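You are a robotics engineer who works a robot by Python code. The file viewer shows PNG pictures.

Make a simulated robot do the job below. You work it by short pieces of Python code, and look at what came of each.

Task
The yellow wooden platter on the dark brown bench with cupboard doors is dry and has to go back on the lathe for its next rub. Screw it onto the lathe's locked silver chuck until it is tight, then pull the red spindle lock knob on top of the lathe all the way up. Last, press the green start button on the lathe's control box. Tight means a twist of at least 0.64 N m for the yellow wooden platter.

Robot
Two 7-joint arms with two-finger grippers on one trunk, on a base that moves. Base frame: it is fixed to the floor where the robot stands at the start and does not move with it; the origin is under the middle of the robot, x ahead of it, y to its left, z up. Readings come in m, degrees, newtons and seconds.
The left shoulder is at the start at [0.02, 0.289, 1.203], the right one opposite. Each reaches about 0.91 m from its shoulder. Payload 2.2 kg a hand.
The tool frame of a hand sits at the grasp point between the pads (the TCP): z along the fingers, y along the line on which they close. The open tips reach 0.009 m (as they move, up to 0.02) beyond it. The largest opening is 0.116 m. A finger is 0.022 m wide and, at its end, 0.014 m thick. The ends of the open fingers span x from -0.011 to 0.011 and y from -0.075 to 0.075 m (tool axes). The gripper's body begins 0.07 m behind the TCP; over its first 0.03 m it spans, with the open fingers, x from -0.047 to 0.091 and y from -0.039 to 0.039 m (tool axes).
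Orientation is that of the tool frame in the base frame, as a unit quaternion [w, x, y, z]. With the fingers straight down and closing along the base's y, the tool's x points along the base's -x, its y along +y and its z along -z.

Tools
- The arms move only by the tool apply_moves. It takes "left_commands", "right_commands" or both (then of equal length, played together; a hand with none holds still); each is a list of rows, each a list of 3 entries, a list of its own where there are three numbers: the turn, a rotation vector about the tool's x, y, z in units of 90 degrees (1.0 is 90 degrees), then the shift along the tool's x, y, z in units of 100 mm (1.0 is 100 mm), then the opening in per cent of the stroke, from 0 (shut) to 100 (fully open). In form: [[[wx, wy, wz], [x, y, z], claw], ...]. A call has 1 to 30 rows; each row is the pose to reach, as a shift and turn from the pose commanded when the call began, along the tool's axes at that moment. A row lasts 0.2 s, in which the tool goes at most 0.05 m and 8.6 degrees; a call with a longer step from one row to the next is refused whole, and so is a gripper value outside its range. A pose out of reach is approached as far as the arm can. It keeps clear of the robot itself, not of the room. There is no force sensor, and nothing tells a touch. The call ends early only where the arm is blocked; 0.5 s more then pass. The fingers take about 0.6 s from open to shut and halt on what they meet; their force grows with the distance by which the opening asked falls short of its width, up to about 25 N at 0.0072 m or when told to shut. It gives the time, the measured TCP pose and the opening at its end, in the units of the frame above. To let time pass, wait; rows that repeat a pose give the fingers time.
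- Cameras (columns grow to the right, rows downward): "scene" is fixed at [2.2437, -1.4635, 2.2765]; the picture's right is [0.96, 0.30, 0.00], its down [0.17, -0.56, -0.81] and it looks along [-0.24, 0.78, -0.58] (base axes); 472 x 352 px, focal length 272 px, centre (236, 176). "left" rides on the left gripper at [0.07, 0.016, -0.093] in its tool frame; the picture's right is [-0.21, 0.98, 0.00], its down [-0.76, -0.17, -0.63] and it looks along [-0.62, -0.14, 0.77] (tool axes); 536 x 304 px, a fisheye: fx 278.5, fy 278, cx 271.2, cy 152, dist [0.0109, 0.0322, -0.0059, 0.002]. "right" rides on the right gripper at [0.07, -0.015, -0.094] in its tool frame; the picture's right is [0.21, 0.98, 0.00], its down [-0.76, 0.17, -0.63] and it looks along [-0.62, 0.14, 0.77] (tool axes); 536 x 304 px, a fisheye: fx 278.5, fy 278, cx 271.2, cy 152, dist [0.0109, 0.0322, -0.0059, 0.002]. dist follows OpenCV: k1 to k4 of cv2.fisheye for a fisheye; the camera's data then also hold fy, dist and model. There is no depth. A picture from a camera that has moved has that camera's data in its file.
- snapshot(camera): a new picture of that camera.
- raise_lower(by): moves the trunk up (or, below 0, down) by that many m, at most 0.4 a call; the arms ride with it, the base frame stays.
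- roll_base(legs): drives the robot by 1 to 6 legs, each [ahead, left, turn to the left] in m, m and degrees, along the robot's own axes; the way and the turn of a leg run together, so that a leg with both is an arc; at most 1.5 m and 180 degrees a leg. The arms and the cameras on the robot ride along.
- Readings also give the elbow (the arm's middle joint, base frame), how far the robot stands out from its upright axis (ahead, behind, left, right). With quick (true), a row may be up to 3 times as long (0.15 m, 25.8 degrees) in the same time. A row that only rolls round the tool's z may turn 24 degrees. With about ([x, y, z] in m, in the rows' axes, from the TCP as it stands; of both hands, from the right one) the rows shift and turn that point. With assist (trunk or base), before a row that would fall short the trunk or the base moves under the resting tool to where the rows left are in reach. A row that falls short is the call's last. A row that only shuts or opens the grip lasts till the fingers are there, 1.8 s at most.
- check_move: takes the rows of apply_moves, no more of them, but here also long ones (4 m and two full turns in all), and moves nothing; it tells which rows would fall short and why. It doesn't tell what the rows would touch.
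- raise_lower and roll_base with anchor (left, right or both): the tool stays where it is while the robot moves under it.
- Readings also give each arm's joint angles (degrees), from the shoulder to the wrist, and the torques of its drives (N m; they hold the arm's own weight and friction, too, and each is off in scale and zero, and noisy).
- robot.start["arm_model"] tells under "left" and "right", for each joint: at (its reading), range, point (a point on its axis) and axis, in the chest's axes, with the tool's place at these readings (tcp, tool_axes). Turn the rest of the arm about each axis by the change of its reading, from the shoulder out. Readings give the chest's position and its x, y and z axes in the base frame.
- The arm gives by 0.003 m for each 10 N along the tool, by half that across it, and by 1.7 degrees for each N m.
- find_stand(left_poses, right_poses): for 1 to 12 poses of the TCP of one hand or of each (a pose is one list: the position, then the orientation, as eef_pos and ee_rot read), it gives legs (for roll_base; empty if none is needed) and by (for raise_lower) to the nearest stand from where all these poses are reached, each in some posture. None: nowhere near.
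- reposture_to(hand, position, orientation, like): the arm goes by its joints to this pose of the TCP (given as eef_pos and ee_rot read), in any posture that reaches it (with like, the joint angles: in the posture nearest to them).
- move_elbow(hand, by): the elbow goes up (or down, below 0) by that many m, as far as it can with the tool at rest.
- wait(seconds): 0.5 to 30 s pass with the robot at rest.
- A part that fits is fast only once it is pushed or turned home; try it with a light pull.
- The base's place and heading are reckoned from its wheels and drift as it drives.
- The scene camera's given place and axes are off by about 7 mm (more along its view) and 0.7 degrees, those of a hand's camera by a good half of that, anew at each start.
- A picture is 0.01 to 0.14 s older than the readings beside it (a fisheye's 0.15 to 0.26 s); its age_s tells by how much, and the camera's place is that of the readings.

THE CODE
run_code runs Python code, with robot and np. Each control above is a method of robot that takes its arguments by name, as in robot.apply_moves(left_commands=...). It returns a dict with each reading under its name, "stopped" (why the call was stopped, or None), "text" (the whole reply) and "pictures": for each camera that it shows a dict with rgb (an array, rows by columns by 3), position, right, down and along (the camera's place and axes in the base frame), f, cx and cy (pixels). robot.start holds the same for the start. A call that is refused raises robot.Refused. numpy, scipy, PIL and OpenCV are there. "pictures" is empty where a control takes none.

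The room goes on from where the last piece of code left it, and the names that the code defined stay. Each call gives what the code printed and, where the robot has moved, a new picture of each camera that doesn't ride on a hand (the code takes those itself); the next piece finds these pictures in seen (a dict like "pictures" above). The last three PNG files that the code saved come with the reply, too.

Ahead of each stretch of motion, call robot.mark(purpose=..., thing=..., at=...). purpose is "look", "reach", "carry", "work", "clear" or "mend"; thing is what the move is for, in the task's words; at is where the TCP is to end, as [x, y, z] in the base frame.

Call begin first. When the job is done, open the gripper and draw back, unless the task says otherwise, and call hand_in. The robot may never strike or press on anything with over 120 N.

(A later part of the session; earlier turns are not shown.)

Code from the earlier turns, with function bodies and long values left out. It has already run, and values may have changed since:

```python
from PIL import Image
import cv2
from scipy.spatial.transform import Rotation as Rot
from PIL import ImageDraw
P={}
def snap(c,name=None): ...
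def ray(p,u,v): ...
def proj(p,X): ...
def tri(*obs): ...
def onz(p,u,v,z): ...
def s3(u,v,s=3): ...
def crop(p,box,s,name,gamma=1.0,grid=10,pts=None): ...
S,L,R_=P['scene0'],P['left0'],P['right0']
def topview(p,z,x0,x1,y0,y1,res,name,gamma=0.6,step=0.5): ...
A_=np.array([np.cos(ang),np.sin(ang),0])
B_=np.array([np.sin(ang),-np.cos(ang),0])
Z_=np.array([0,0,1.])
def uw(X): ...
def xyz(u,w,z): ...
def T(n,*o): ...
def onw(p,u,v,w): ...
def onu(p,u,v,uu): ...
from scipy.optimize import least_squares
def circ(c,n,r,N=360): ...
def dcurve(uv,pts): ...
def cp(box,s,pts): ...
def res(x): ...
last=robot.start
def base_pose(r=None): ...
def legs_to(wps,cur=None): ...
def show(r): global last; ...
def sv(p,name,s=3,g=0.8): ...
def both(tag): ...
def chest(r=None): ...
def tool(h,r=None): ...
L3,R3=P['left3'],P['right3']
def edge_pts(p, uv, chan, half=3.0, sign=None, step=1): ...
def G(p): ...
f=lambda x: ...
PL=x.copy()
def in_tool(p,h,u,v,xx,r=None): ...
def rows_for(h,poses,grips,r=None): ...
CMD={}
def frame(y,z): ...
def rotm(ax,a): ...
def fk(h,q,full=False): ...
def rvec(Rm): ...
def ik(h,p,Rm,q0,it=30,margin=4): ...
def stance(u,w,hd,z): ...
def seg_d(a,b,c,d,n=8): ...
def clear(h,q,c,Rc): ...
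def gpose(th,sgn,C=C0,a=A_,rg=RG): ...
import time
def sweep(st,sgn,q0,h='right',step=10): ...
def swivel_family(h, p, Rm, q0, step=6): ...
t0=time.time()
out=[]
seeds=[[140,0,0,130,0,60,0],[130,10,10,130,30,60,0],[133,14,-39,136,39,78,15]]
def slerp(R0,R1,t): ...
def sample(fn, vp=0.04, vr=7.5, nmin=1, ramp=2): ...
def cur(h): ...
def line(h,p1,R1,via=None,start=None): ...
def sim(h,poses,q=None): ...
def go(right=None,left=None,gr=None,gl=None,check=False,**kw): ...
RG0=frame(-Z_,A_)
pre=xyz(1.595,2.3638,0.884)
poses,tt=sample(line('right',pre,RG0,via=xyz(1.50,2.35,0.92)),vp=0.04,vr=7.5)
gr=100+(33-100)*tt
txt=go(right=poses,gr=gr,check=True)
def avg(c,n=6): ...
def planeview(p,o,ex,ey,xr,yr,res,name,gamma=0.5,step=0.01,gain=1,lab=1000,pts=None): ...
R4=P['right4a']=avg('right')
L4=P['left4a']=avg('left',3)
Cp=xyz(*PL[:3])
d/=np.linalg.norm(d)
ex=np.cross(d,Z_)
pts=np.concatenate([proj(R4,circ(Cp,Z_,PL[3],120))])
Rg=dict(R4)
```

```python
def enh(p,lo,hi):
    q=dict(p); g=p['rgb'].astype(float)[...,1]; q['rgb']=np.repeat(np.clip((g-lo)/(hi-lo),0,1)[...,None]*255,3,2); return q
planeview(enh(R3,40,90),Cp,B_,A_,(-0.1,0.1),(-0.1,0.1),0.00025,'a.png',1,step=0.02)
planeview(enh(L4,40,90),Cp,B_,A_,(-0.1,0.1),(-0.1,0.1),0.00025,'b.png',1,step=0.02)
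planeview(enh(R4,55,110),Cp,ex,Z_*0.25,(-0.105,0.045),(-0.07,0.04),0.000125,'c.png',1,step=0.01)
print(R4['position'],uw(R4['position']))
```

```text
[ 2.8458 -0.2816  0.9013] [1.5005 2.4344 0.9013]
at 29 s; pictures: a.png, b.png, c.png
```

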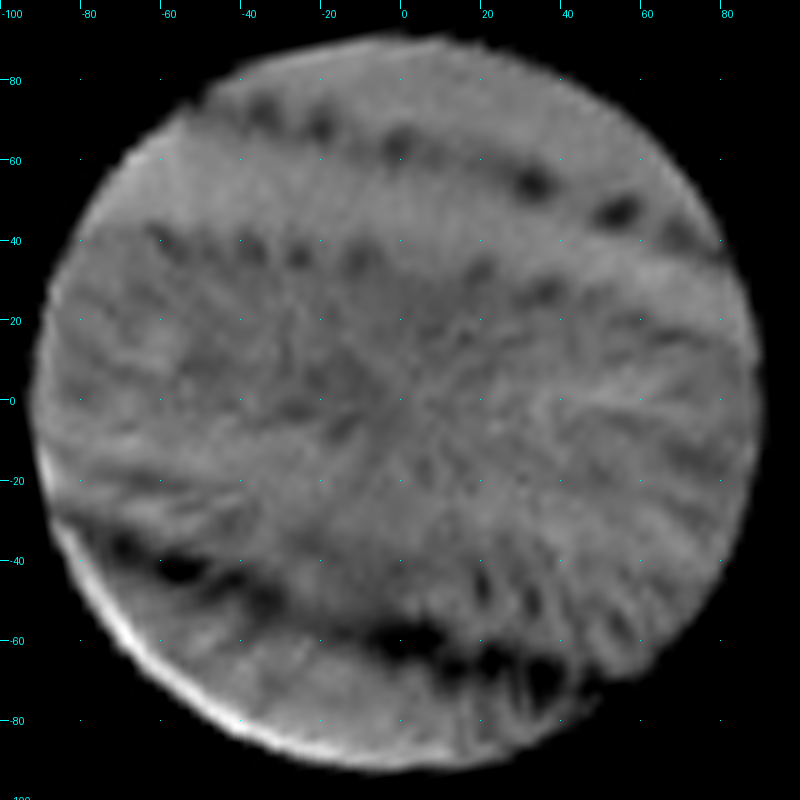

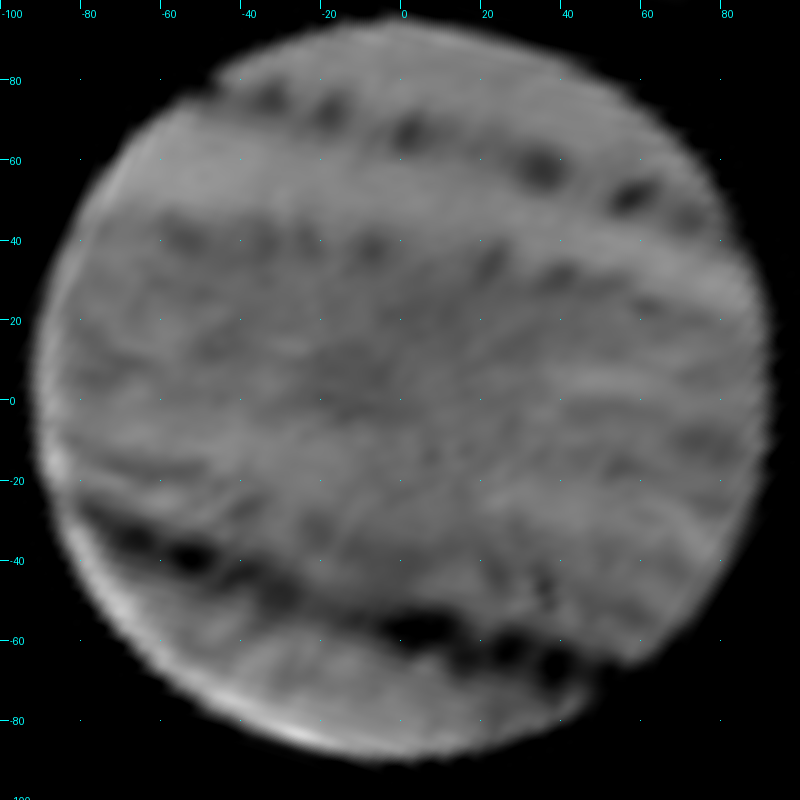

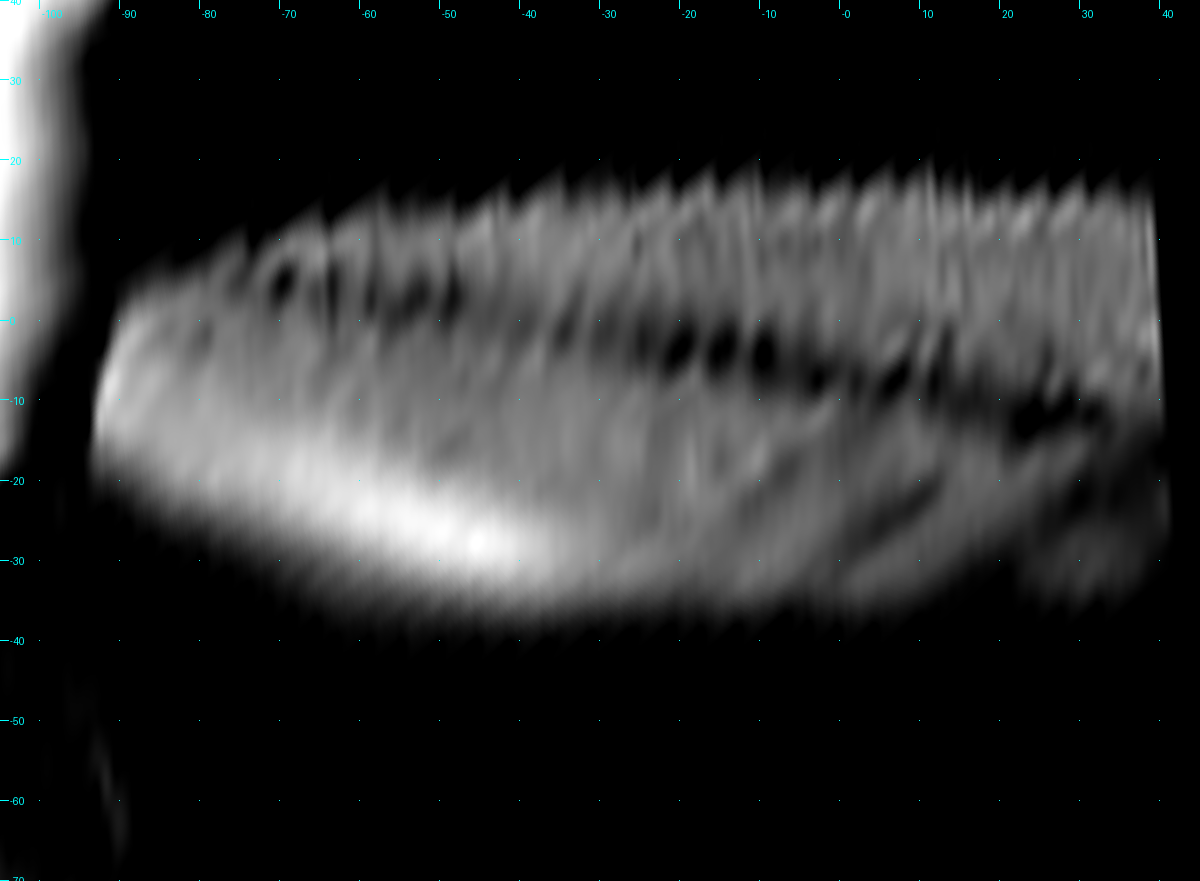

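```python
def bright(p,k=2):
    q=dict(p); q['rgb']=np.clip(p['rgb']*float(k),0,255); return q
crop(bright(R4),(140,70,250,200),10,'a.png',0.55); crop(bright(R4),(310,95,420,225),10,'b.png',0.55)
crop(bright(L4),(60,10,150,100),12,'c.png',0.6)
```

```text
at 29 s; pictures: a.png, b.png, c.png
```

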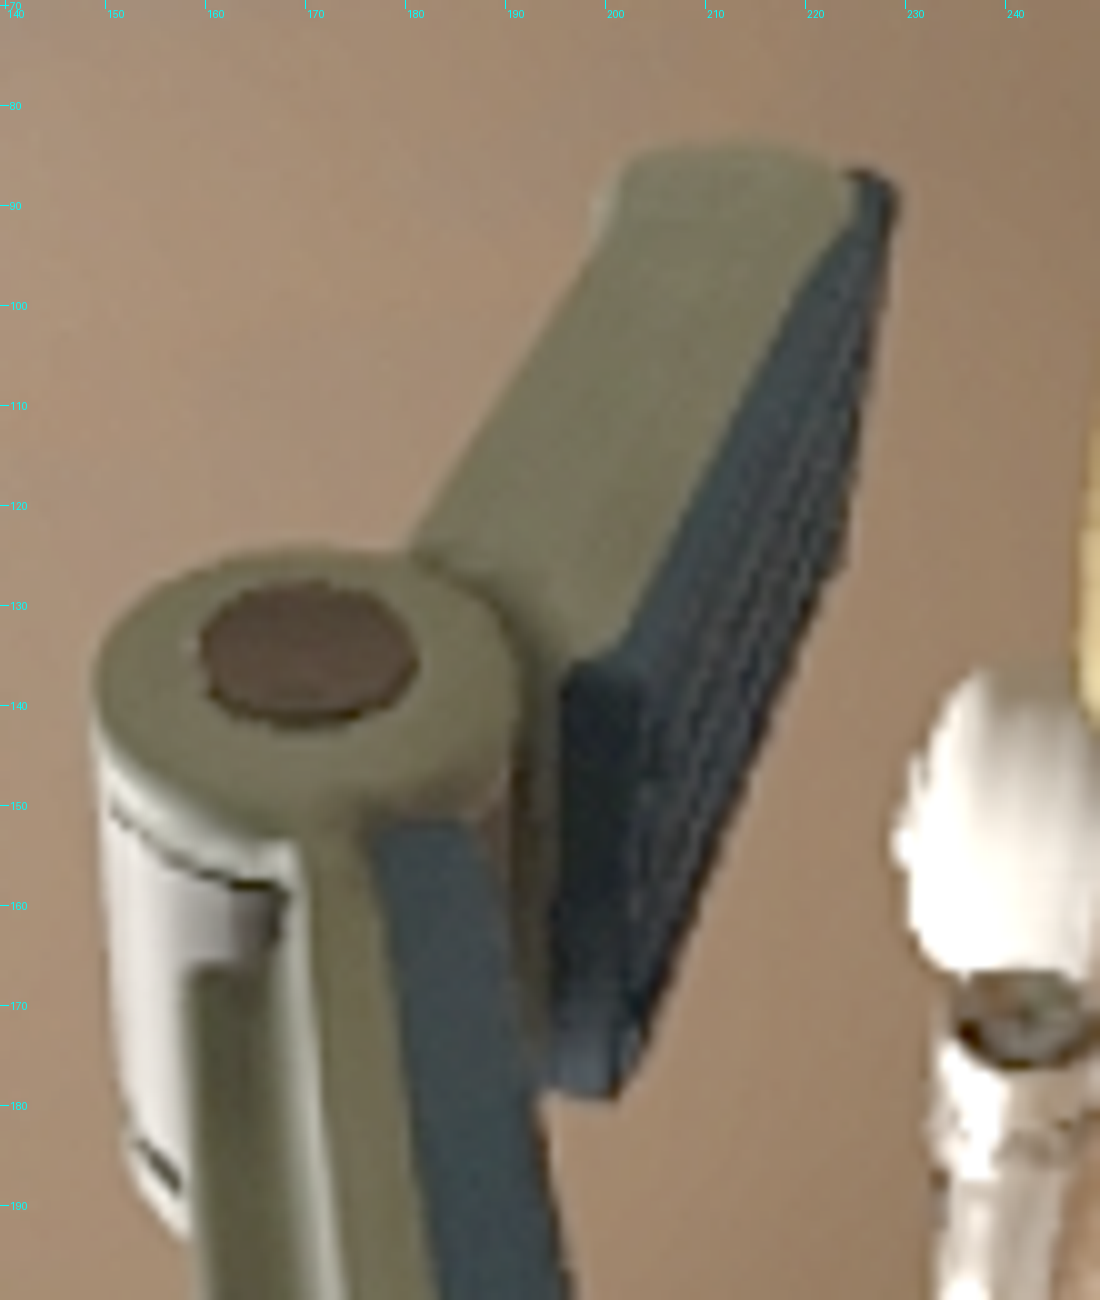

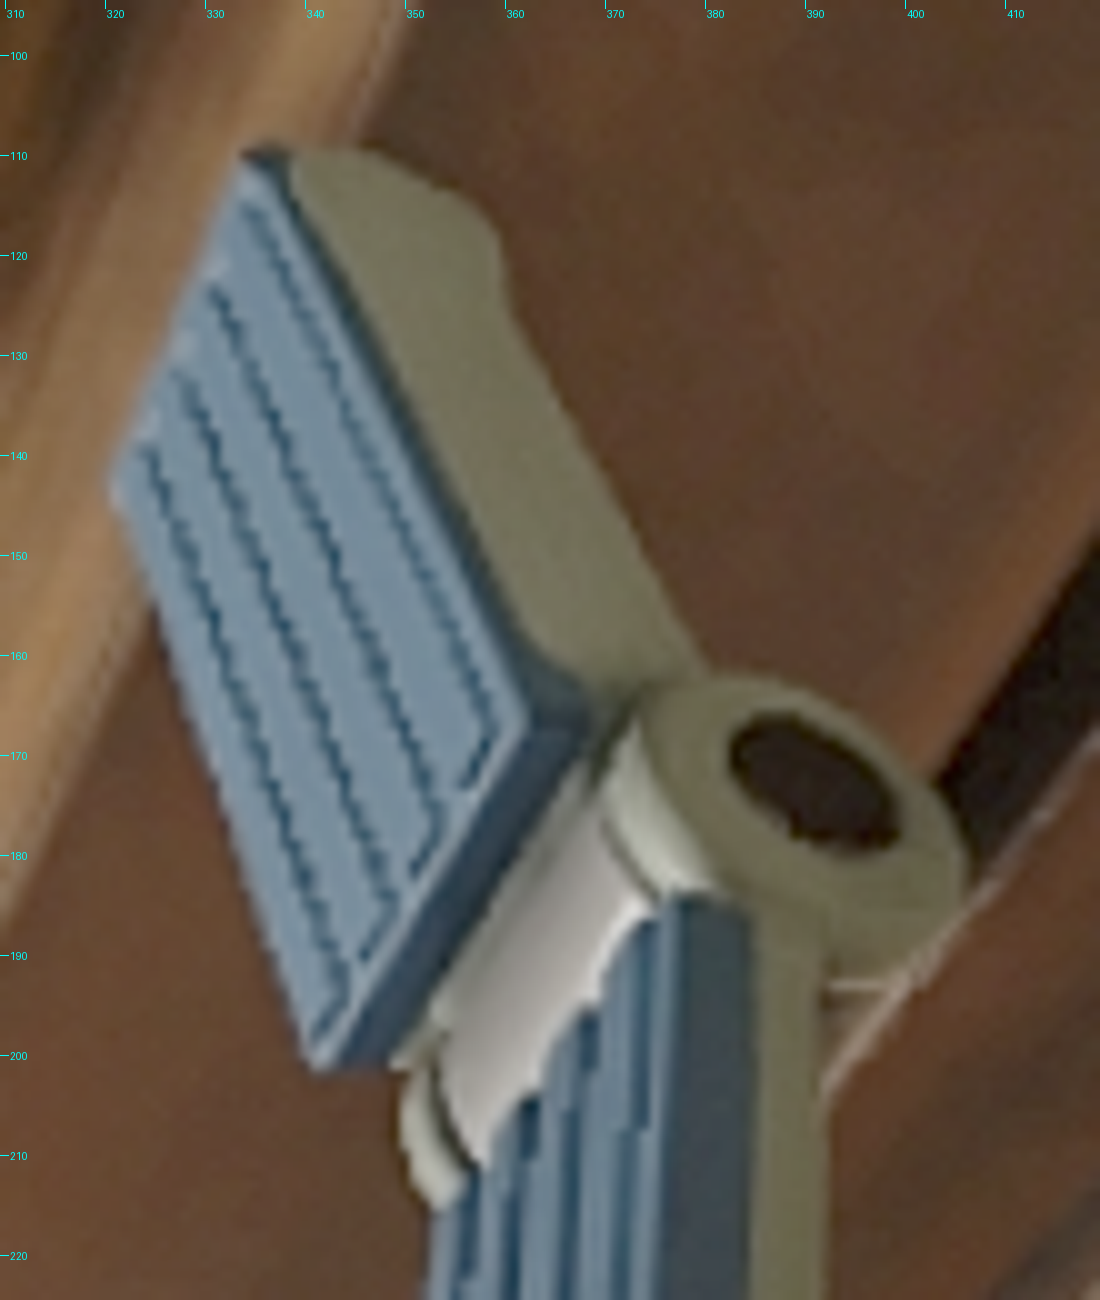

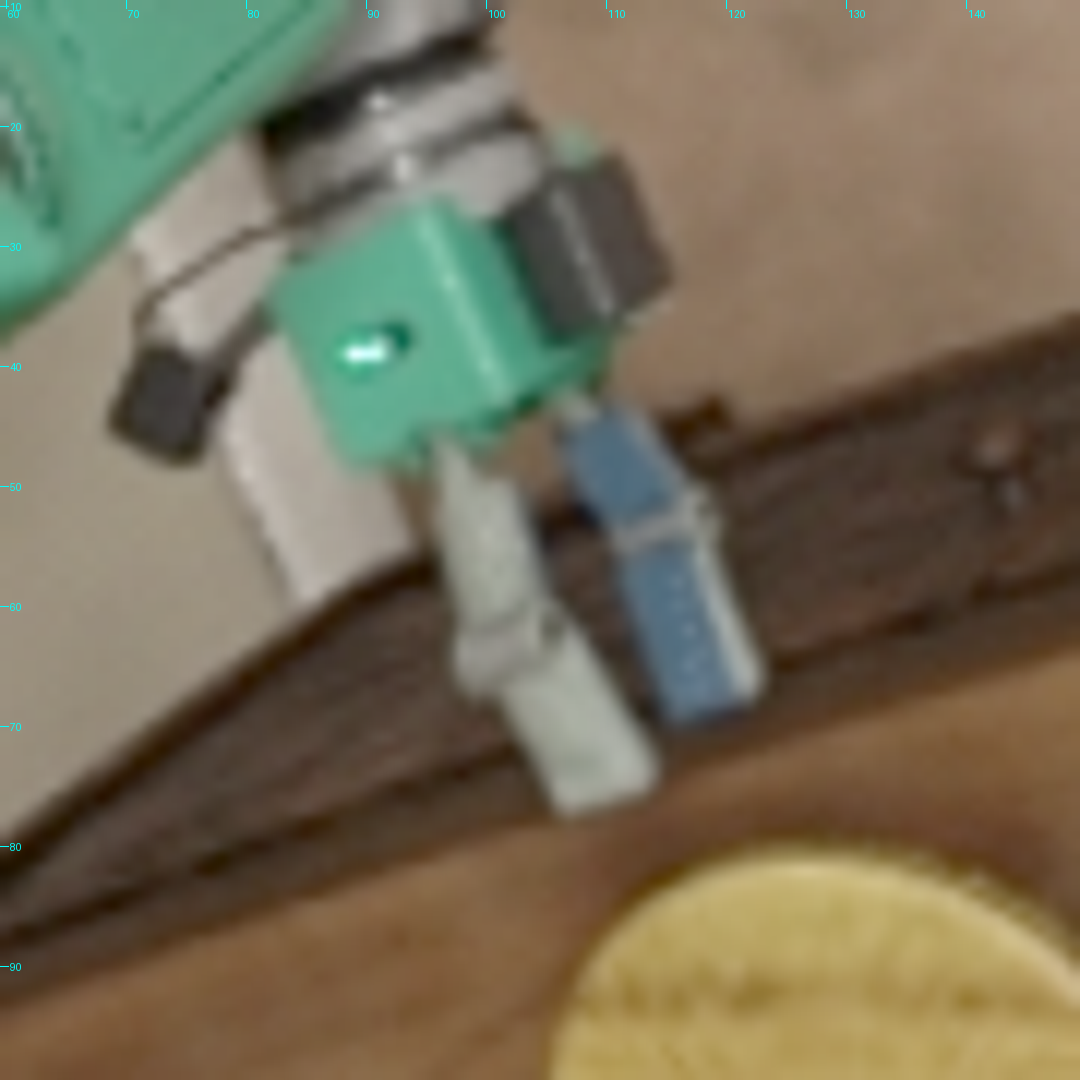

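```python
def duo(p,b1,b2,name,k=1.6):
    crop(bright(p,k),b1,8,'t1.png',0.55); crop(bright(p,k),b2,8,'t2.png',0.55)
    a,b=Image.open('t1.png'),Image.open('t2.png'); im=Image.new('RGB',(a.width+b.width,max(a.height,b.height))); im.paste(a,(0,0)); im.paste(b,(a.width,0)); im.save(name)
duo(P['right1'],(80,70,160,200),(375,125,455,235),'a.png'); duo(P['left1'],(85,125,165,235),(395,70,475,200),'b.png')
import os; os.remove('t1.png'); os.remove('t2.png')
```

```text
at 29 s; pictures: a.png, b.png
```

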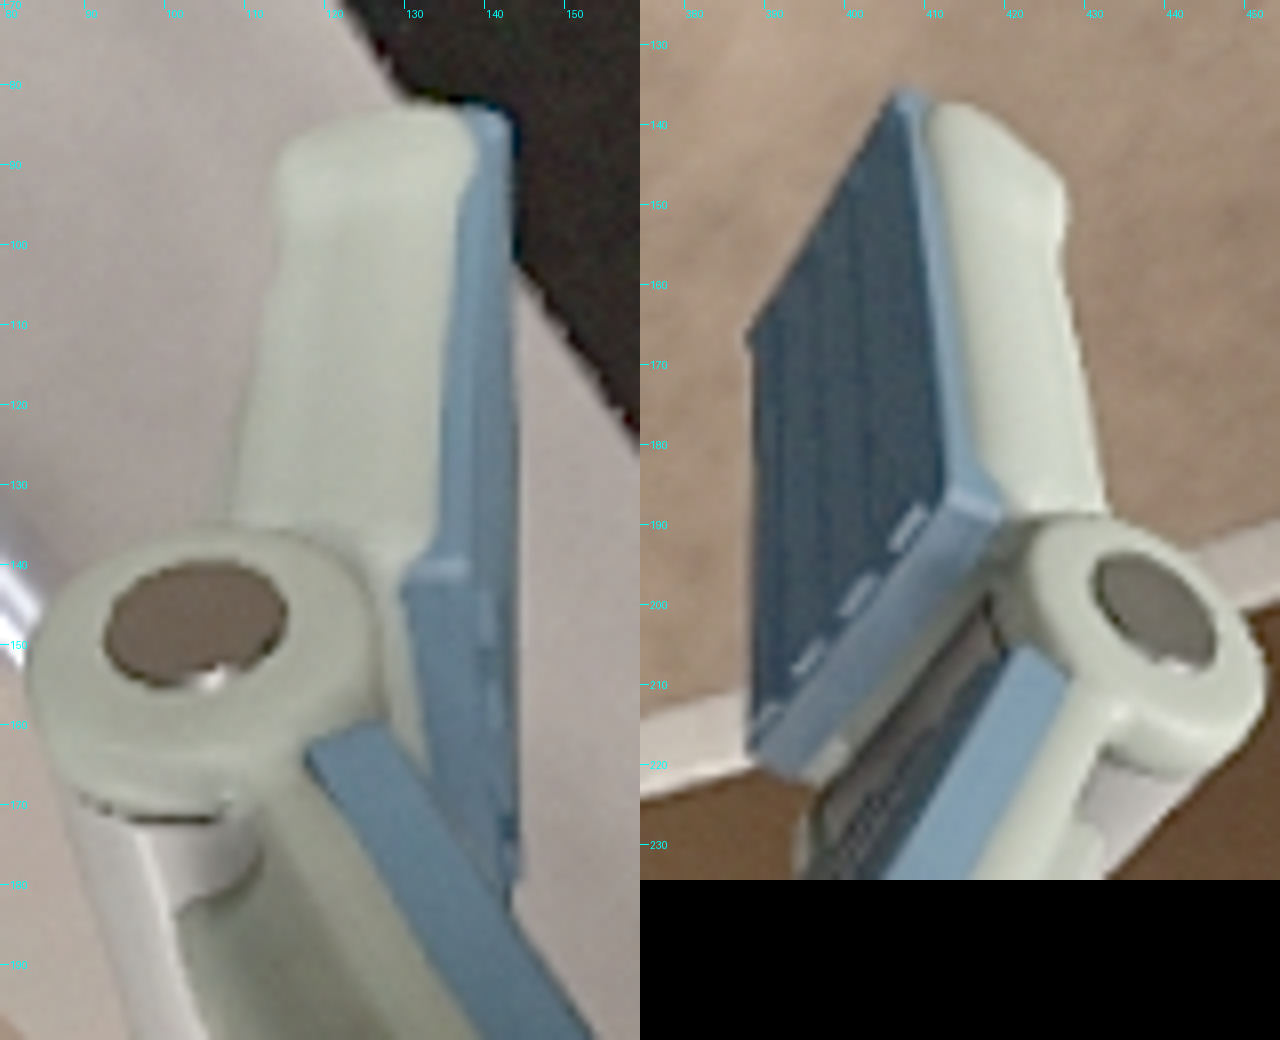

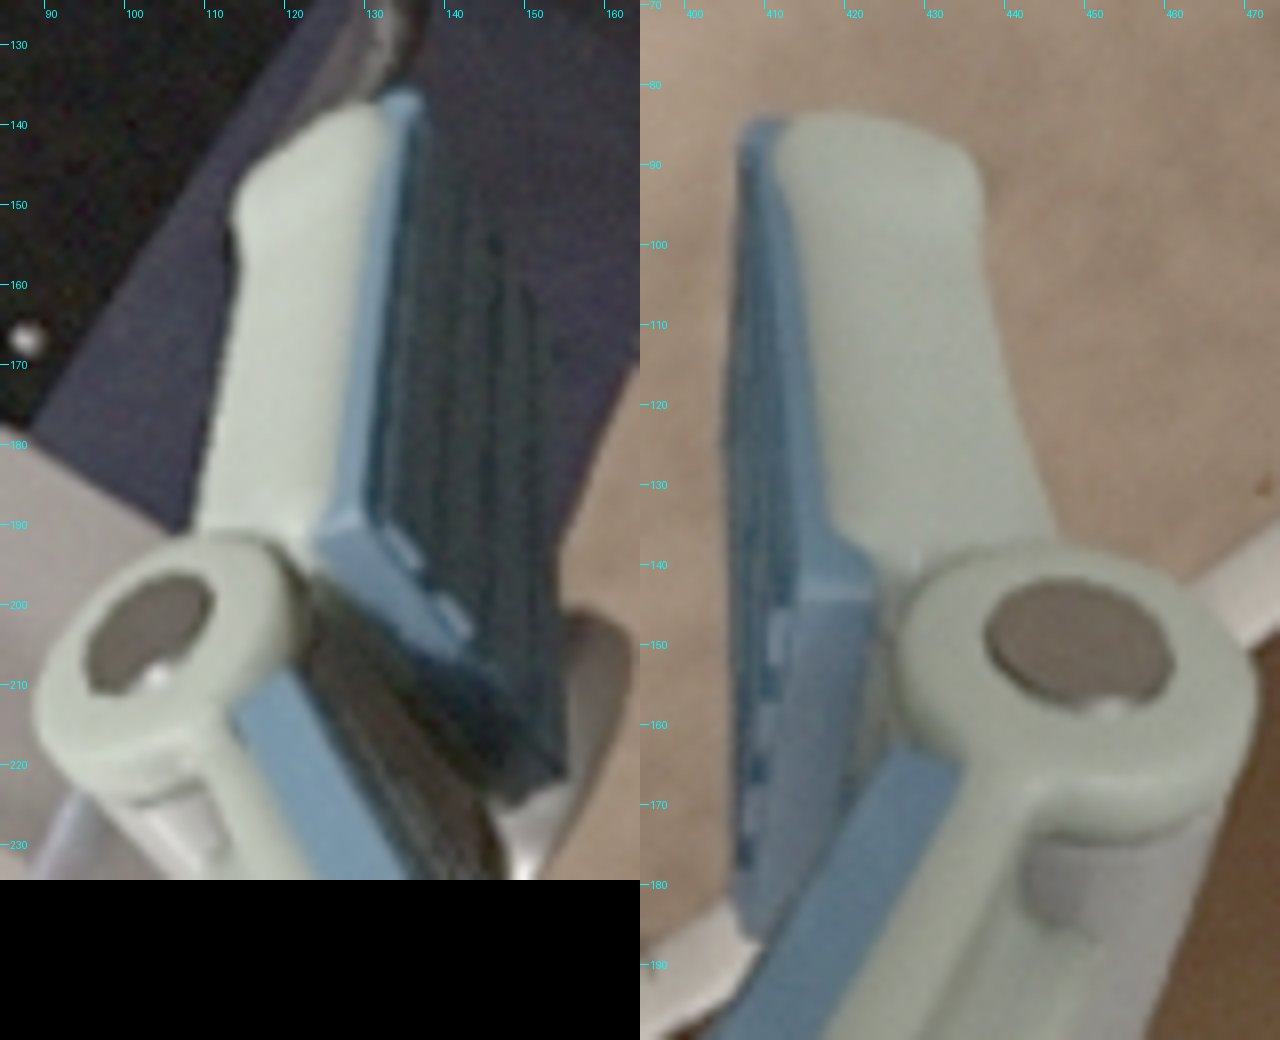

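```python
def cam_in_tool(p,h,r):
    pos,Rt=tool(h,r); return Rt.T@(p['position']-pos), Rt.T@np.stack([p['right'],p['down'],p['along']],1)
NOM={'right':cam_in_tool(R4,'right',last),'left':cam_in_tool(L4,'left',last)}
print(NOM, cam_in_tool(R_,'right',robot.start),cam_in_tool(L,'left',robot.start))
def toolcam(h,c):
    t,Rm=NOM[h]; Rm=Rot.from_rotvec(np.radians(c[3:])).as_matrix()@Rm; q={k:R4[k] for k in('f','fy','cx','cy','dist','model')}
    q.update(position=t+c[:3]/1000,right=Rm[:,0],down=Rm[:,1],along=Rm[:,2]); return q
# pad corners: (side, x sign, 0 tip/1 rear, u, v)
FO={('right',33):[(-1,1,0,229.3,88.5),(-1,-1,0,224,126),(-1,1,1,203.7,138),(-1,-1,1,202,178.5),(1,1,0,333.5,109.7),(1,-1,0,320,143),(1,1,1,362.3,166.5),(1,-1,1,341,201.5)],
    ('right',100):[(-1,1,0,143.3,84.3),(-1,1,1,138,140.5),(-1,-1,1,144,181),(1,1,0,406.5,136),(1,-1,0,387.5,166),(1,1,1,412.7,186.8),(1,-1,1,387.8,218.5)],
    ('left',100):[(1,1,0,406.8,85.5),(1,1,1,414.5,143.5),(1,-1,1,406,184),(-1,1,0,137,136.5),(-1,1,1,129.7,188.8),(-1,-1,1,155,221.5)]}
def fres(cr,cl,g):
    out=[]
    for (h,o),ob in FO.items():
        pc=toolcam(h,cr if h=='right' else cl); k=0 if o==33 else 4
        for sd,sx,re,u,v in ob:
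            X=np.array([sx*g[8],sd*g[k+2*re],g[k+2*re+1]])/1000; out+=list((proj(pc,X)[0]-(u,v))/0.7)
    out.append((g[8]-10.7)/0.4); out.append((np.hypot(g[0]-g[2],g[1]-g[3])-np.hypot(g[4]-g[6],g[5]-g[7]))/0.2)
    return np.array(out)
SG=np.array([2.3]*3+[0.25]*3)
f=lambda x:np.concatenate([fres(x[:6],x[6:12],x[12:]),x[:6]/SG,x[6:12]/SG])
s=least_squares(f,np.r_[np.zeros(12),18,20,18,-15,60,9,50,-25,11]); print(s.x[:6].round(2),s.x[6:12].round(2),s.x[12:].round(1)); print(s.fun.round(1))
print(np.sqrt(np.diag(np.linalg.inv(s.jac.T@s.jac))).round(2))
FG=s.x.copy()
```

```text
{'right': (array([ 0.07177839, -0.01588127, -0.09368799]), array([[ 2.14866288e-01, -7.54833470e-01, -6.19778878e-01],
       [ 9.76644597e-01,  1.66185674e-01,  1.36107199e-01],
       [ 2.82519604e-04, -6.34483360e-01,  7.72927043e-01]])), 'left': (array([ 0.07123137,  0.01445039, -0.09566263]), array([[-2.13551245e-01, -7.57423145e-01, -6.17123338e-01],
       [ 9.76905313e-01, -1.66061316e-01, -1.34113736e-01],
       [-9.40564596e-04, -6.31478479e-01,  7.75392082e-01]]))} (array([ 0.07018886, -0.0159    , -0.09435981]), array([[ 2.15100370e-01, -7.55433888e-01, -6.19048163e-01],
       [ 9.76600000e-01,  1.66300000e-01,  1.36300000e-01],
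       [ 3.02003698e-05, -6.33812134e-01,  7.73463452e-01]])) (array([ 0.07098926,  0.0147    , -0.09455821]), array([[-2.14402371e-01, -7.56736485e-01, -6.17650366e-01],
       [ 9.76700000e-01, -1.65500000e-01, -1.36400000e-01],
       [ 9.71197629e-04, -6.32514736e-01,  7.74566250e-01]]))
[-0.01 -3.43 -2.41  0.2  -0.06 -0.25] [-0.61  2.21  2.41 -0.08 -0.14 -0.06] [ 25.9  21.6  30.1 -18.7  65.6  12.5  52.2 -25.8  10.5]
[ 1.   0.8  0.5 -1.4  0.5  0.4 -1.6  1.1  0.6  0.7  0.9 -0.3 -1.1 -0.5
  0.5 -0.8 -0.2  0.3  0.2 -0.8 -1.1  1.4 -0.8  0.3  0.9 -0.4 -0.4 -0.6
  0.1 -0.2 -0.5  0.3 -1.  -1.4  1.5  1.9 -0.4  0.1  0.5 -0.3  0.2 -0.2
 -0.5 -0.1 -0.  -1.5 -1.   0.8 -0.2 -1.  -0.3  1.   1.  -0.3 -0.5 -0.2]
[1.4  0.56 1.64 0.15 0.22 0.14 1.39 0.6  1.64 0.17 0.22 0.17 0.55 2.88
 0.61 2.24 1.31 2.72 1.02 2.14 0.21]
at 29 s; pictures: none, as the robot has not moved
```

```python
pos,Rt=tool('right')
pts=[]
for hg in (18.5,26):
    for sd in(-1,1):
        for sx in(-1,1):
            pts.append(pos+Rt@np.array([sx*0.011,sd*hg/1000,0.02]))
crop(bright(L4),(85,35,135,85),20,'c.png',0.6,pts=proj(L4,pts)); print(proj(L4,pts).round(1))
r=robot.snapshot(camera='right'); print(r['text'])
crop(bright(snap('scene')),(370,200,440,280),14,'a.png',0.6,pts=proj(S,pts))
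```

```text
[[114.8  73.4]
 [108.9  75.6]
 [120.6  68.2]
 [114.8  70.3]
 [113.6  74.5]
 [107.6  76.7]
 [121.7  67.2]
 [116.   69.3]]
taken
at 29 s; pictures: c.png, a.png
```

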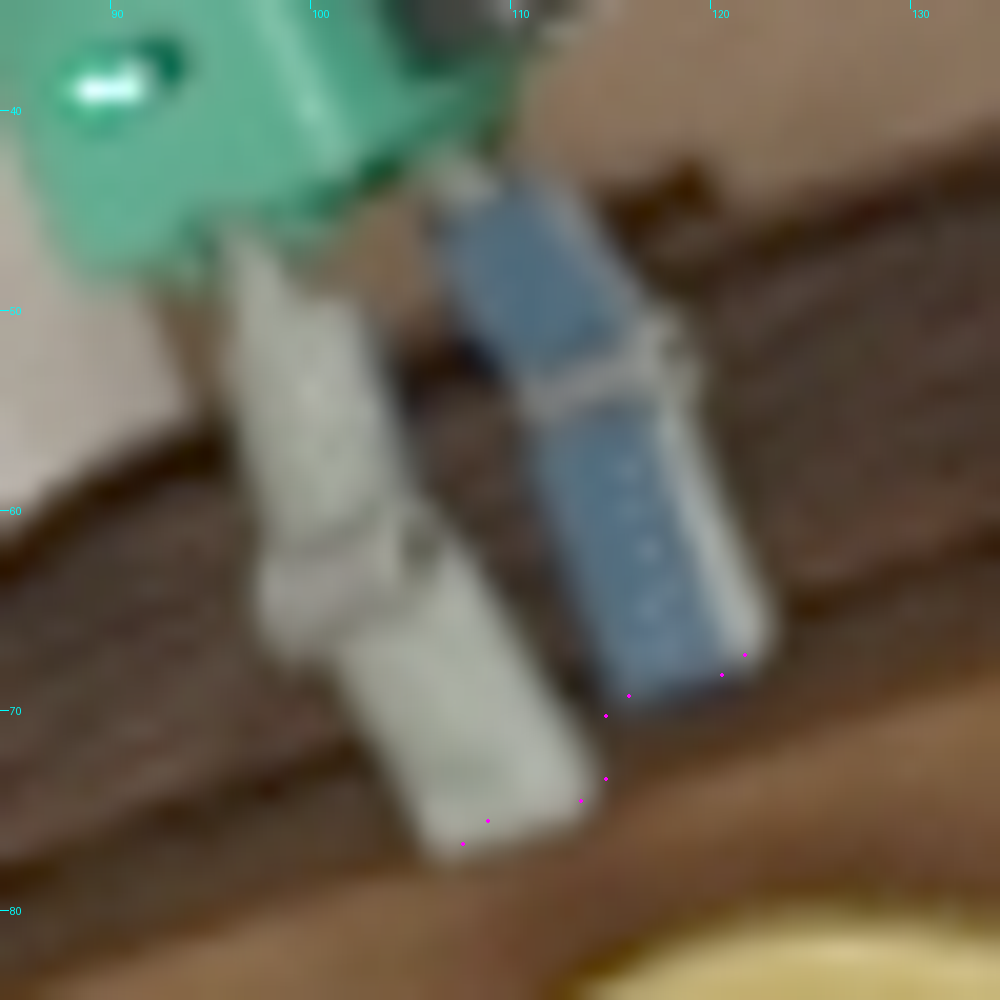

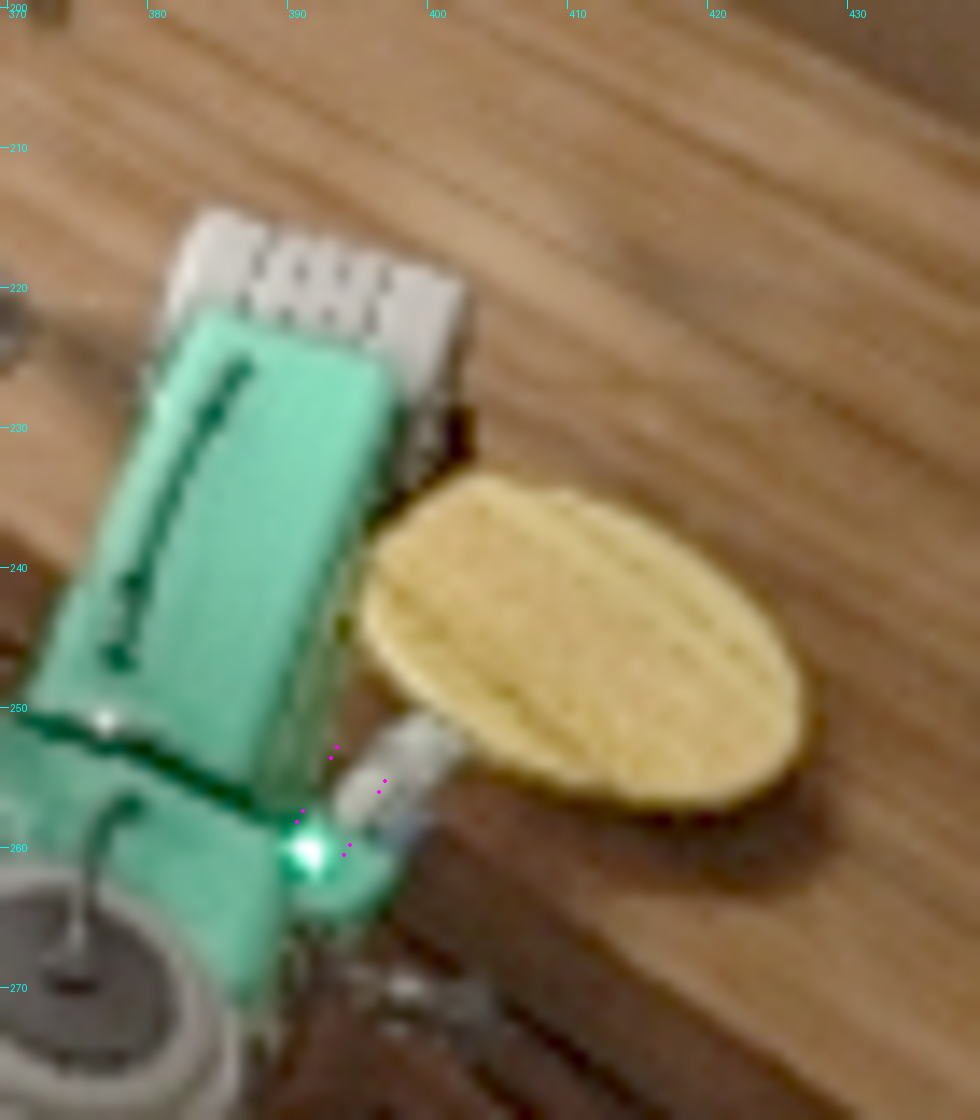

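```python
def corr(p,c):
    # apply a mount correction c (mm, deg in tool axes) to a picture's camera
    h=p['hand']; t,Rn=NOM0[h]; Rw=np.stack([p['right'],p['down'],p['along']],1); Rt=Rw@Rn.T
    Rw=Rt@Rot.from_rotvec(np.radians(c[3:])).as_matrix()@Rn; q=dict(p)
    q.update(position=p['position']+Rt@c[:3]/1000,right=Rw[:,0],down=Rw[:,1],along=Rw[:,2]); return q
def orth(M): u,_,vt=np.linalg.svd(M); return u@vt
NOM0={'right':(np.array([0.070,-0.015,-0.094]),orth(NOM['right'][1]+cam_in_tool(R_,'right',robot.start)[1])),'left':(np.array([0.070,0.016,-0.093]),orth(NOM['left'][1]+cam_in_tool(L,'left',robot.start)[1]))}
NOM=NOM0
for k in P:
    if k[0] in 'lr': P[k]['hand']='left' if k[0]=='l' else 'right'
print(NOM0)
# silhouettes of the platter (a body of revolution)
def cpv(pts): return [(-0.125+x*0.000125,0.03-y*0.000125) for x,y in pts]
def topix(p,pts): return proj(p,[Cp+a*ex+b*Z_ for a,b in pts])
far=topix(R4,cpv([(400,217),(550,208),(700,204),(900,202),(1100,202),(1280,205)]))
side=topix(R4,cpv([(250,285),(253,330)]))
footb=topix(R4,cpv([(900,630),(1030,638),(1150,632)])); foots=topix(R4,cpv([(790,580),(1290,585)]))
lowrim=topix(R4,cpv([(400,405),(600,422),(800,433),(1000,438),(1300,437)]))
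under=topix(R4,cpv([(280,382),(350,420),(450,461),(550,497),(650,524),(750,546)]))
# top-face outline on the far side in the two top views
def halfpts(p,x,far=True):
    Cc=xyz(*x[:3]); X=circ(Cc,Z_,x[3],72); d=Cc-p['position']; d[2]=0; d/=np.linalg.norm(d)
    e,_=edge_pts(p,proj(p,X),G(p),2,-1); return e[((X-Cc)@d>-0.02)]
eR3=halfpts(R3,PL); eL4=halfpts(L4,PL)
def tang(p,Cc,r,q):
    o,d=ray(p,*q); n=np.cross(d,Z_); n/=np.linalg.norm(n); return (abs((Cc-o)@n)-r)*278/np.linalg.norm(Cc-o)
def pres(cr,cl,x):
    Cc=xyz(*x[:3]); r=x[3]; a,b,c=corr(R3,cr),corr(L4,cl),corr(R4,cr)
    return np.concatenate([dcurve(proj(a,circ(Cc-0.001*Z_,Z_,r-0.001,120)),eR3)/1.5,dcurve(proj(b,circ(Cc-0.001*Z_,Z_,r-0.001,120)),eL4)/1.5,dcurve(proj(c,circ(Cc,Z_,r-0.003,120)),far)/0.5,
        [tang(c,Cc,r,q)/0.7 for q in side],dcurve(proj(c,circ(Cc-x[4]*Z_,Z_,x[5],120)),footb)/1,[tang(c,Cc,x[5],q)/1.5 for q in foots],dcurve(proj(c,circ(Cc-x[6]*Z_,Z_,r,120)),lowrim)/0.5])
f=lambda x:np.concatenate([fres(x[:6],x[6:12],x[12:21]),x[:6]/SG,x[6:12]/SG,[(x[13]-20)/1.5,(x[17]-9.5)/1.5],pres(x[:6],x[6:12],x[21:]/1000)])
s=least_squares(f,np.r_[FG,PL*1000,47,29,14]); print(s.x[:6].round(2),s.x[6:12].round(2),s.x[12:21].round(1),s.x[21:].round(1)); print(s.fun.round(1)[-20:], (s.fun**2).mean())
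print(np.sqrt(np.diag(np.linalg.inv(s.jac.T@s.jac))).round(2))
CAL={'right':s.x[:6].copy(),'left':s.x[6:12].copy()}; PX=s.x[21:]/1000; FG=s.x[:21].copy()
c=corr(R4,CAL['right']); Cc=xyz(*PX[:3])
for q in under:
    o,d=ray(c,*q); t=((Cc-o)[:2]@d[:2])/(d[:2]@d[:2]); X=o+t*d-Cc; print('under',round(np.hypot(*X[:2])*1000,1),round(X[2]*1000,1))
zb=PX[2]-PX[4]
for q in [(349.5,100),(322,165),(310,190),(383,20)]: print('edge',uw(onz(c,*q,zb)))
for (u,v) in [(180,35.7),(220,41.3),(260,50)]: print('edge3',uw(onz(corr(R3,CAL['right']),u,v,zb)))
crop(bright(R4),(250,0,420,280),5,'a.png',0.55)
```

```text
{'right': (array([ 0.07 , -0.015, -0.094]), array([[ 2.14943522e-01, -7.55102591e-01, -6.19370132e-01],
       [ 9.76626471e-01,  1.66278924e-01,  1.36205933e-01],
       [ 1.38746151e-04, -6.34169849e-01,  7.73193756e-01]])), 'left': (array([ 0.07 ,  0.016, -0.093]), array([[-2.13964631e-01, -7.57031211e-01, -6.17351506e-01],
       [ 9.76841408e-01, -1.65797066e-01, -1.35248649e-01],
       [ 3.23802450e-05, -6.31992942e-01,  7.74974142e-01]]))}
[ 0.44 -4.12 -1.5   0.08 -0.32 -0.28] [-1.14  1.28  0.11  0.21 -0.1   0.21] [ 25.3  19.   29.5 -20.2  64.   10.1  51.1 -27.1  10.3] [1740.9 2366.7  896.1   93.3   58.8   31.5   13.8]
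[ 0.2  0.5 -0.9 -0.1  0.2  0.3  0.5  0.4  0.2 -0.3  0.9 -1.5  0.5 -0.3
  0.2  0.8 -0.2 -0.2 -0.3  0. ] 0.3051688979218656
[0.96 0.34 1.37 0.1  0.15 0.1  0.95 0.4  1.34 0.1  0.15 0.13 0.37 0.95
 0.41 0.89 0.84 0.91 0.67 0.89 0.15 1.6  1.24 0.56 0.71 0.81 0.99 0.37]
under 90.3 -17.0
under 82.8 -21.9
under 71.8 -27.5
under 60.2 -32.7
under 48.3 -36.8
under 36.1 -40.2
edge [1.6578 2.3622 0.8373]
edge [1.6568 2.3043 0.8373]
edge [1.6579 2.2743 0.8373]
edge [1.6551 2.4191 0.8373]
edge3 [1.6373 2.4944 0.8373]
edge3 [1.6359 2.3876 0.8373]
edge3 [1.6394 2.2821 0.8373]
at 29 s; pictures: a.png
```

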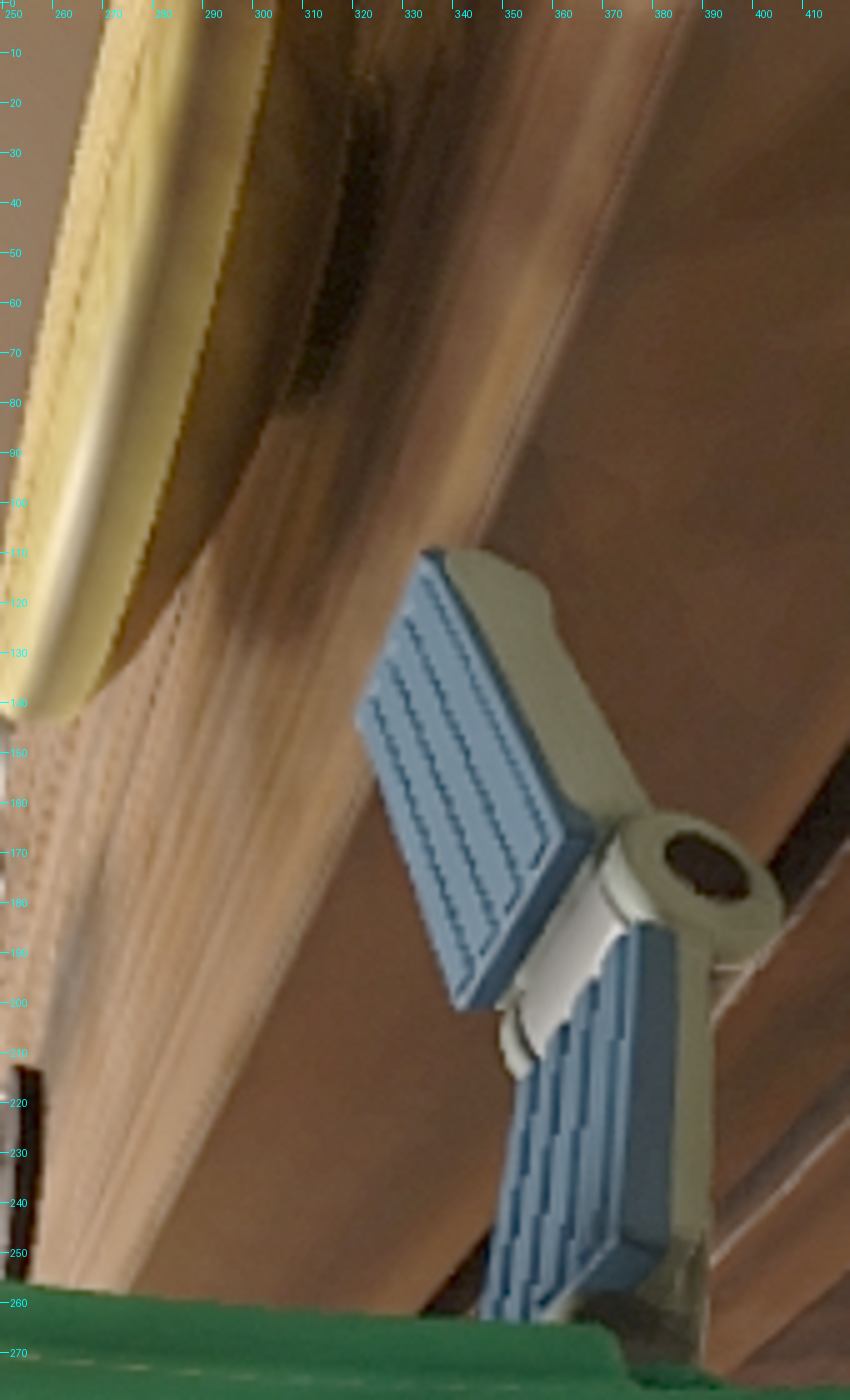

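```python
def camtool(p):
    t,Rn=NOM0[p['hand']]; Rt=orth(np.stack([p['right'],p['down'],p['along']],1)@Rn.T); return p['position']-Rt@t,Rt
pm,Rm=camtool(R4); print(uw(pm),uw(tool('right')[0]),uw(CMD['right'][0]), uw(np.degrees(rvec(Rm@RG0.T))))
off=pm-CMD['right'][0]; off[2]=min(off[2],0.0018)
tl=np.radians(4); zg=A_*np.cos(tl)-Z_*np.sin(tl); RG1=frame(-Z_,zg)
tipc=xyz(PX[0]-0.0705,PX[1],0.8865)
pg=tipc-0.019*zg-off
poses,tt=sample(line('right',pg,RG1,via=pg-0.035*A_),vp=0.012,vr=2,ramp=2); print(len(poses))
print(sim('right',poses)[-1]); txt=go(right=poses,gr=25,check=True); print(txt)
if txt.startswith('every row'):
    robot.mark(purpose='reach',thing='yellow wooden platter',at=pg.tolist())
    r=go(right=poses,gr=25)
    R5=P['right5']=avg('right',3); R5['hand']='right'; L5=P['left5']=avg('left',3); L5['hand']='left'
    sv(bright(R5),'r.png',3,0.55); crop(bright(L5),(80,30,180,145),10,'l.png',0.6)
```

```text
[1.5949 2.3648 0.8869] [1.5946 2.3631 0.886 ] [1.595  2.3638 0.884 ] [ 0.2375  0.1805 -0.2865]
7
([98, -21, -13, 101, -163, -83, 106], True, [1.4, 2.28, 1.22])
every row is in reach
t 30.7 stopped None base uw [1.0337 2.1146] 52.9 chest z 1.2032
left [1.5262 1.8891 1.4686] gap 0.1144 q [153.7, 6.7, 33.8, 45.7, -21.4, -113.5, 20.0] elbow [1.2332 1.7988 1.5195]
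right [1.6517 2.3654 0.8884] gap 0.0271 q [99.6, -19.6, -12.0, 102.0, -164.0, -84.3, 105.4] elbow [1.3994 2.288  1.231 ]
  right err mm(uwz) [ 0.2 -0.3  2.4] rot deg(uwz) [ 0.11 -0.23 -0.01] tau [20.11, 1.68, -3.91, -3.13, 0.38, -1.16, 0.0]
["right joints allow a turn about the tool's z of: [60.0, -280.0]"]
at 31 s; pictures: scene, r.png, l.png
```

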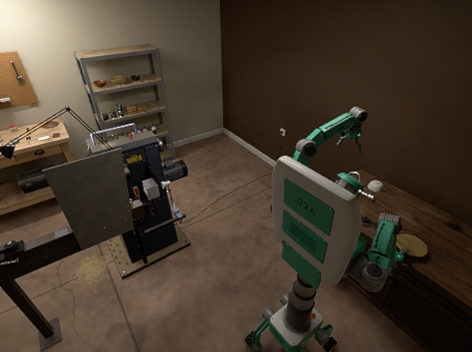

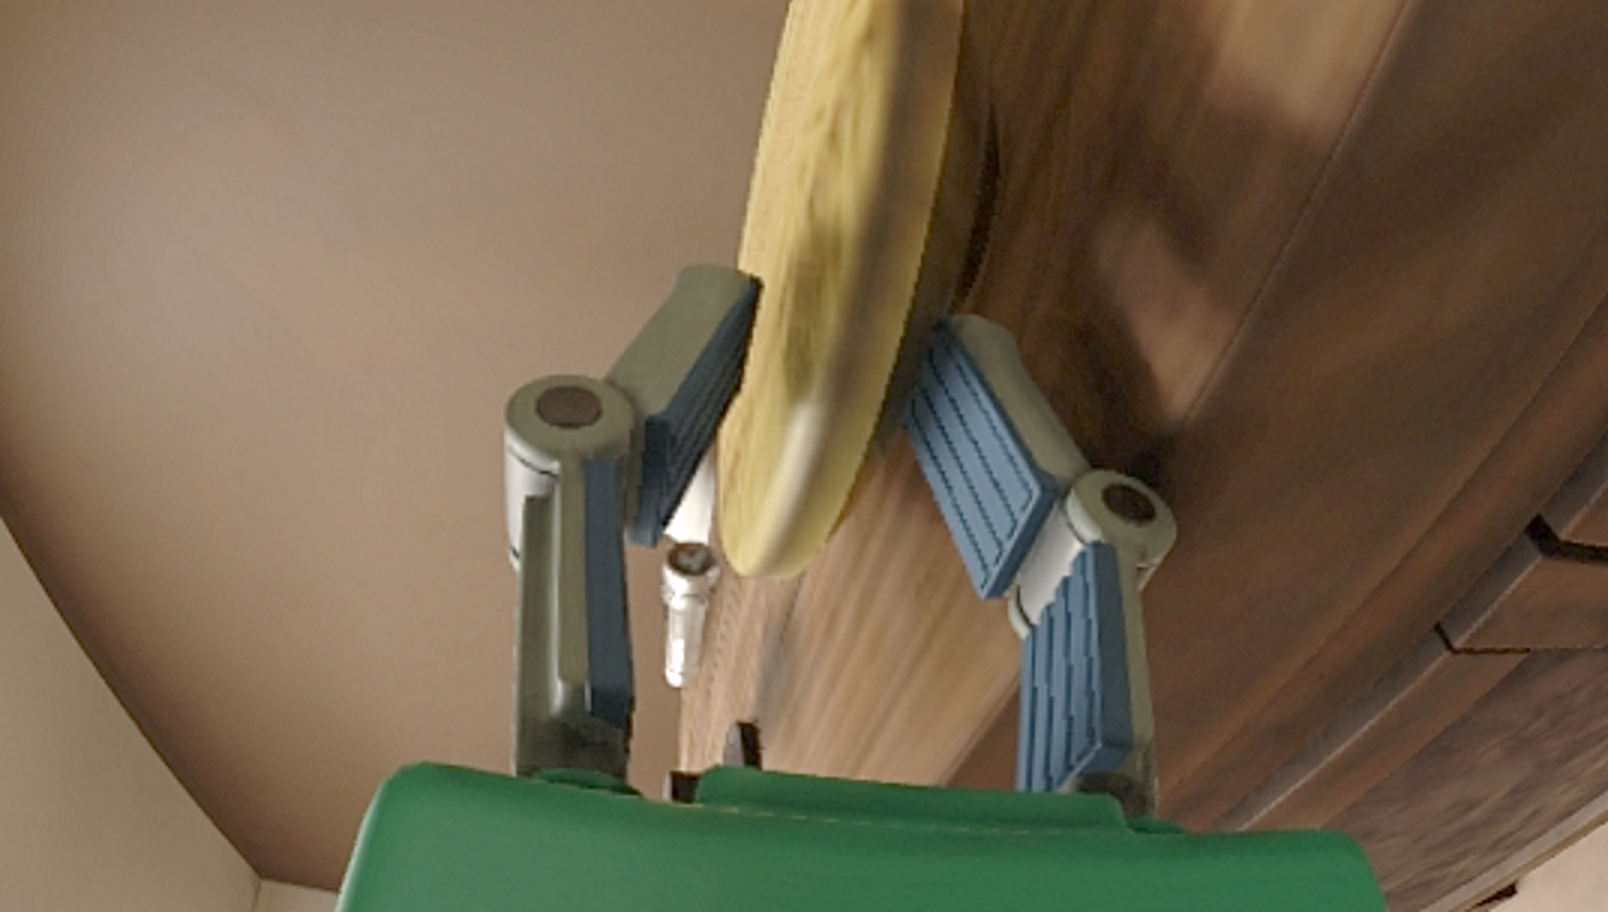

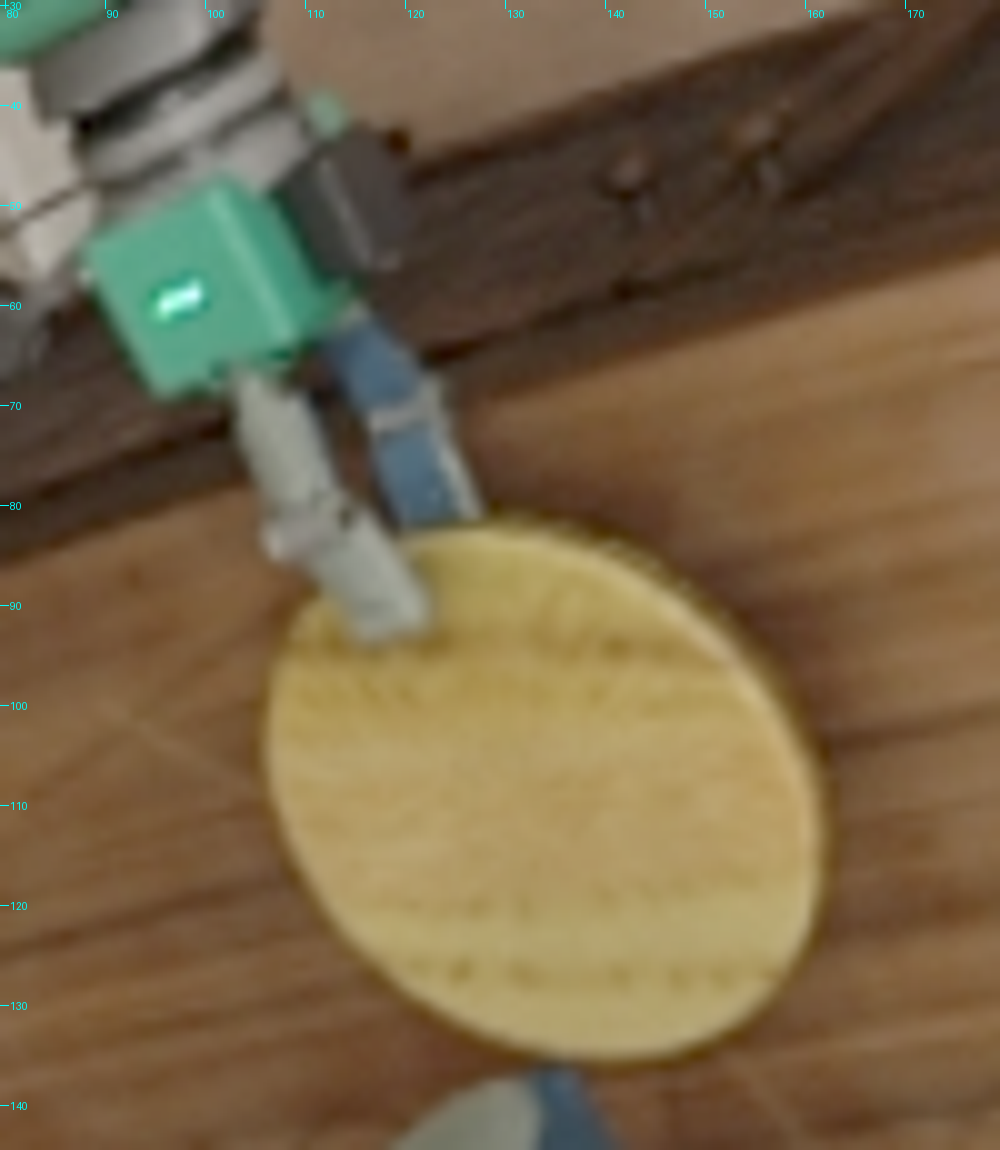

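```python
crop(bright(R5),(190,0,370,210),6,'a.png',0.55,pts=np.concatenate([proj(corr(R5,CAL['right']),circ(Cc,Z_,PX[3]-0.003,120)),proj(corr(R5,CAL['right']),circ(Cc-0.0138*Z_,Z_,PX[3],120))]))
pc=toolcam('right',CAL['right'])
def tp(u,v,xx=0.0103):
    o,d=ray(pc,u,v); return ((o+d*(xx-o[0])/d[0])*1000).round(1)
for n,q in dict(ut=(762,283),ur=(668,422),lt=(937,320),lr=(1040,487)).items(): print(n,tp(*s3(*q)))
print(R5['age_s'],R4['age_s'])
```

```text
ut [ 10.3 -14.1  18.3]
ur [ 10.3 -23.1 -19.5]
lt [10.3 13.8 17.9]
lr [ 10.3  23.1 -19.3]
0.214 0.224
at 31 s; pictures: a.png
```

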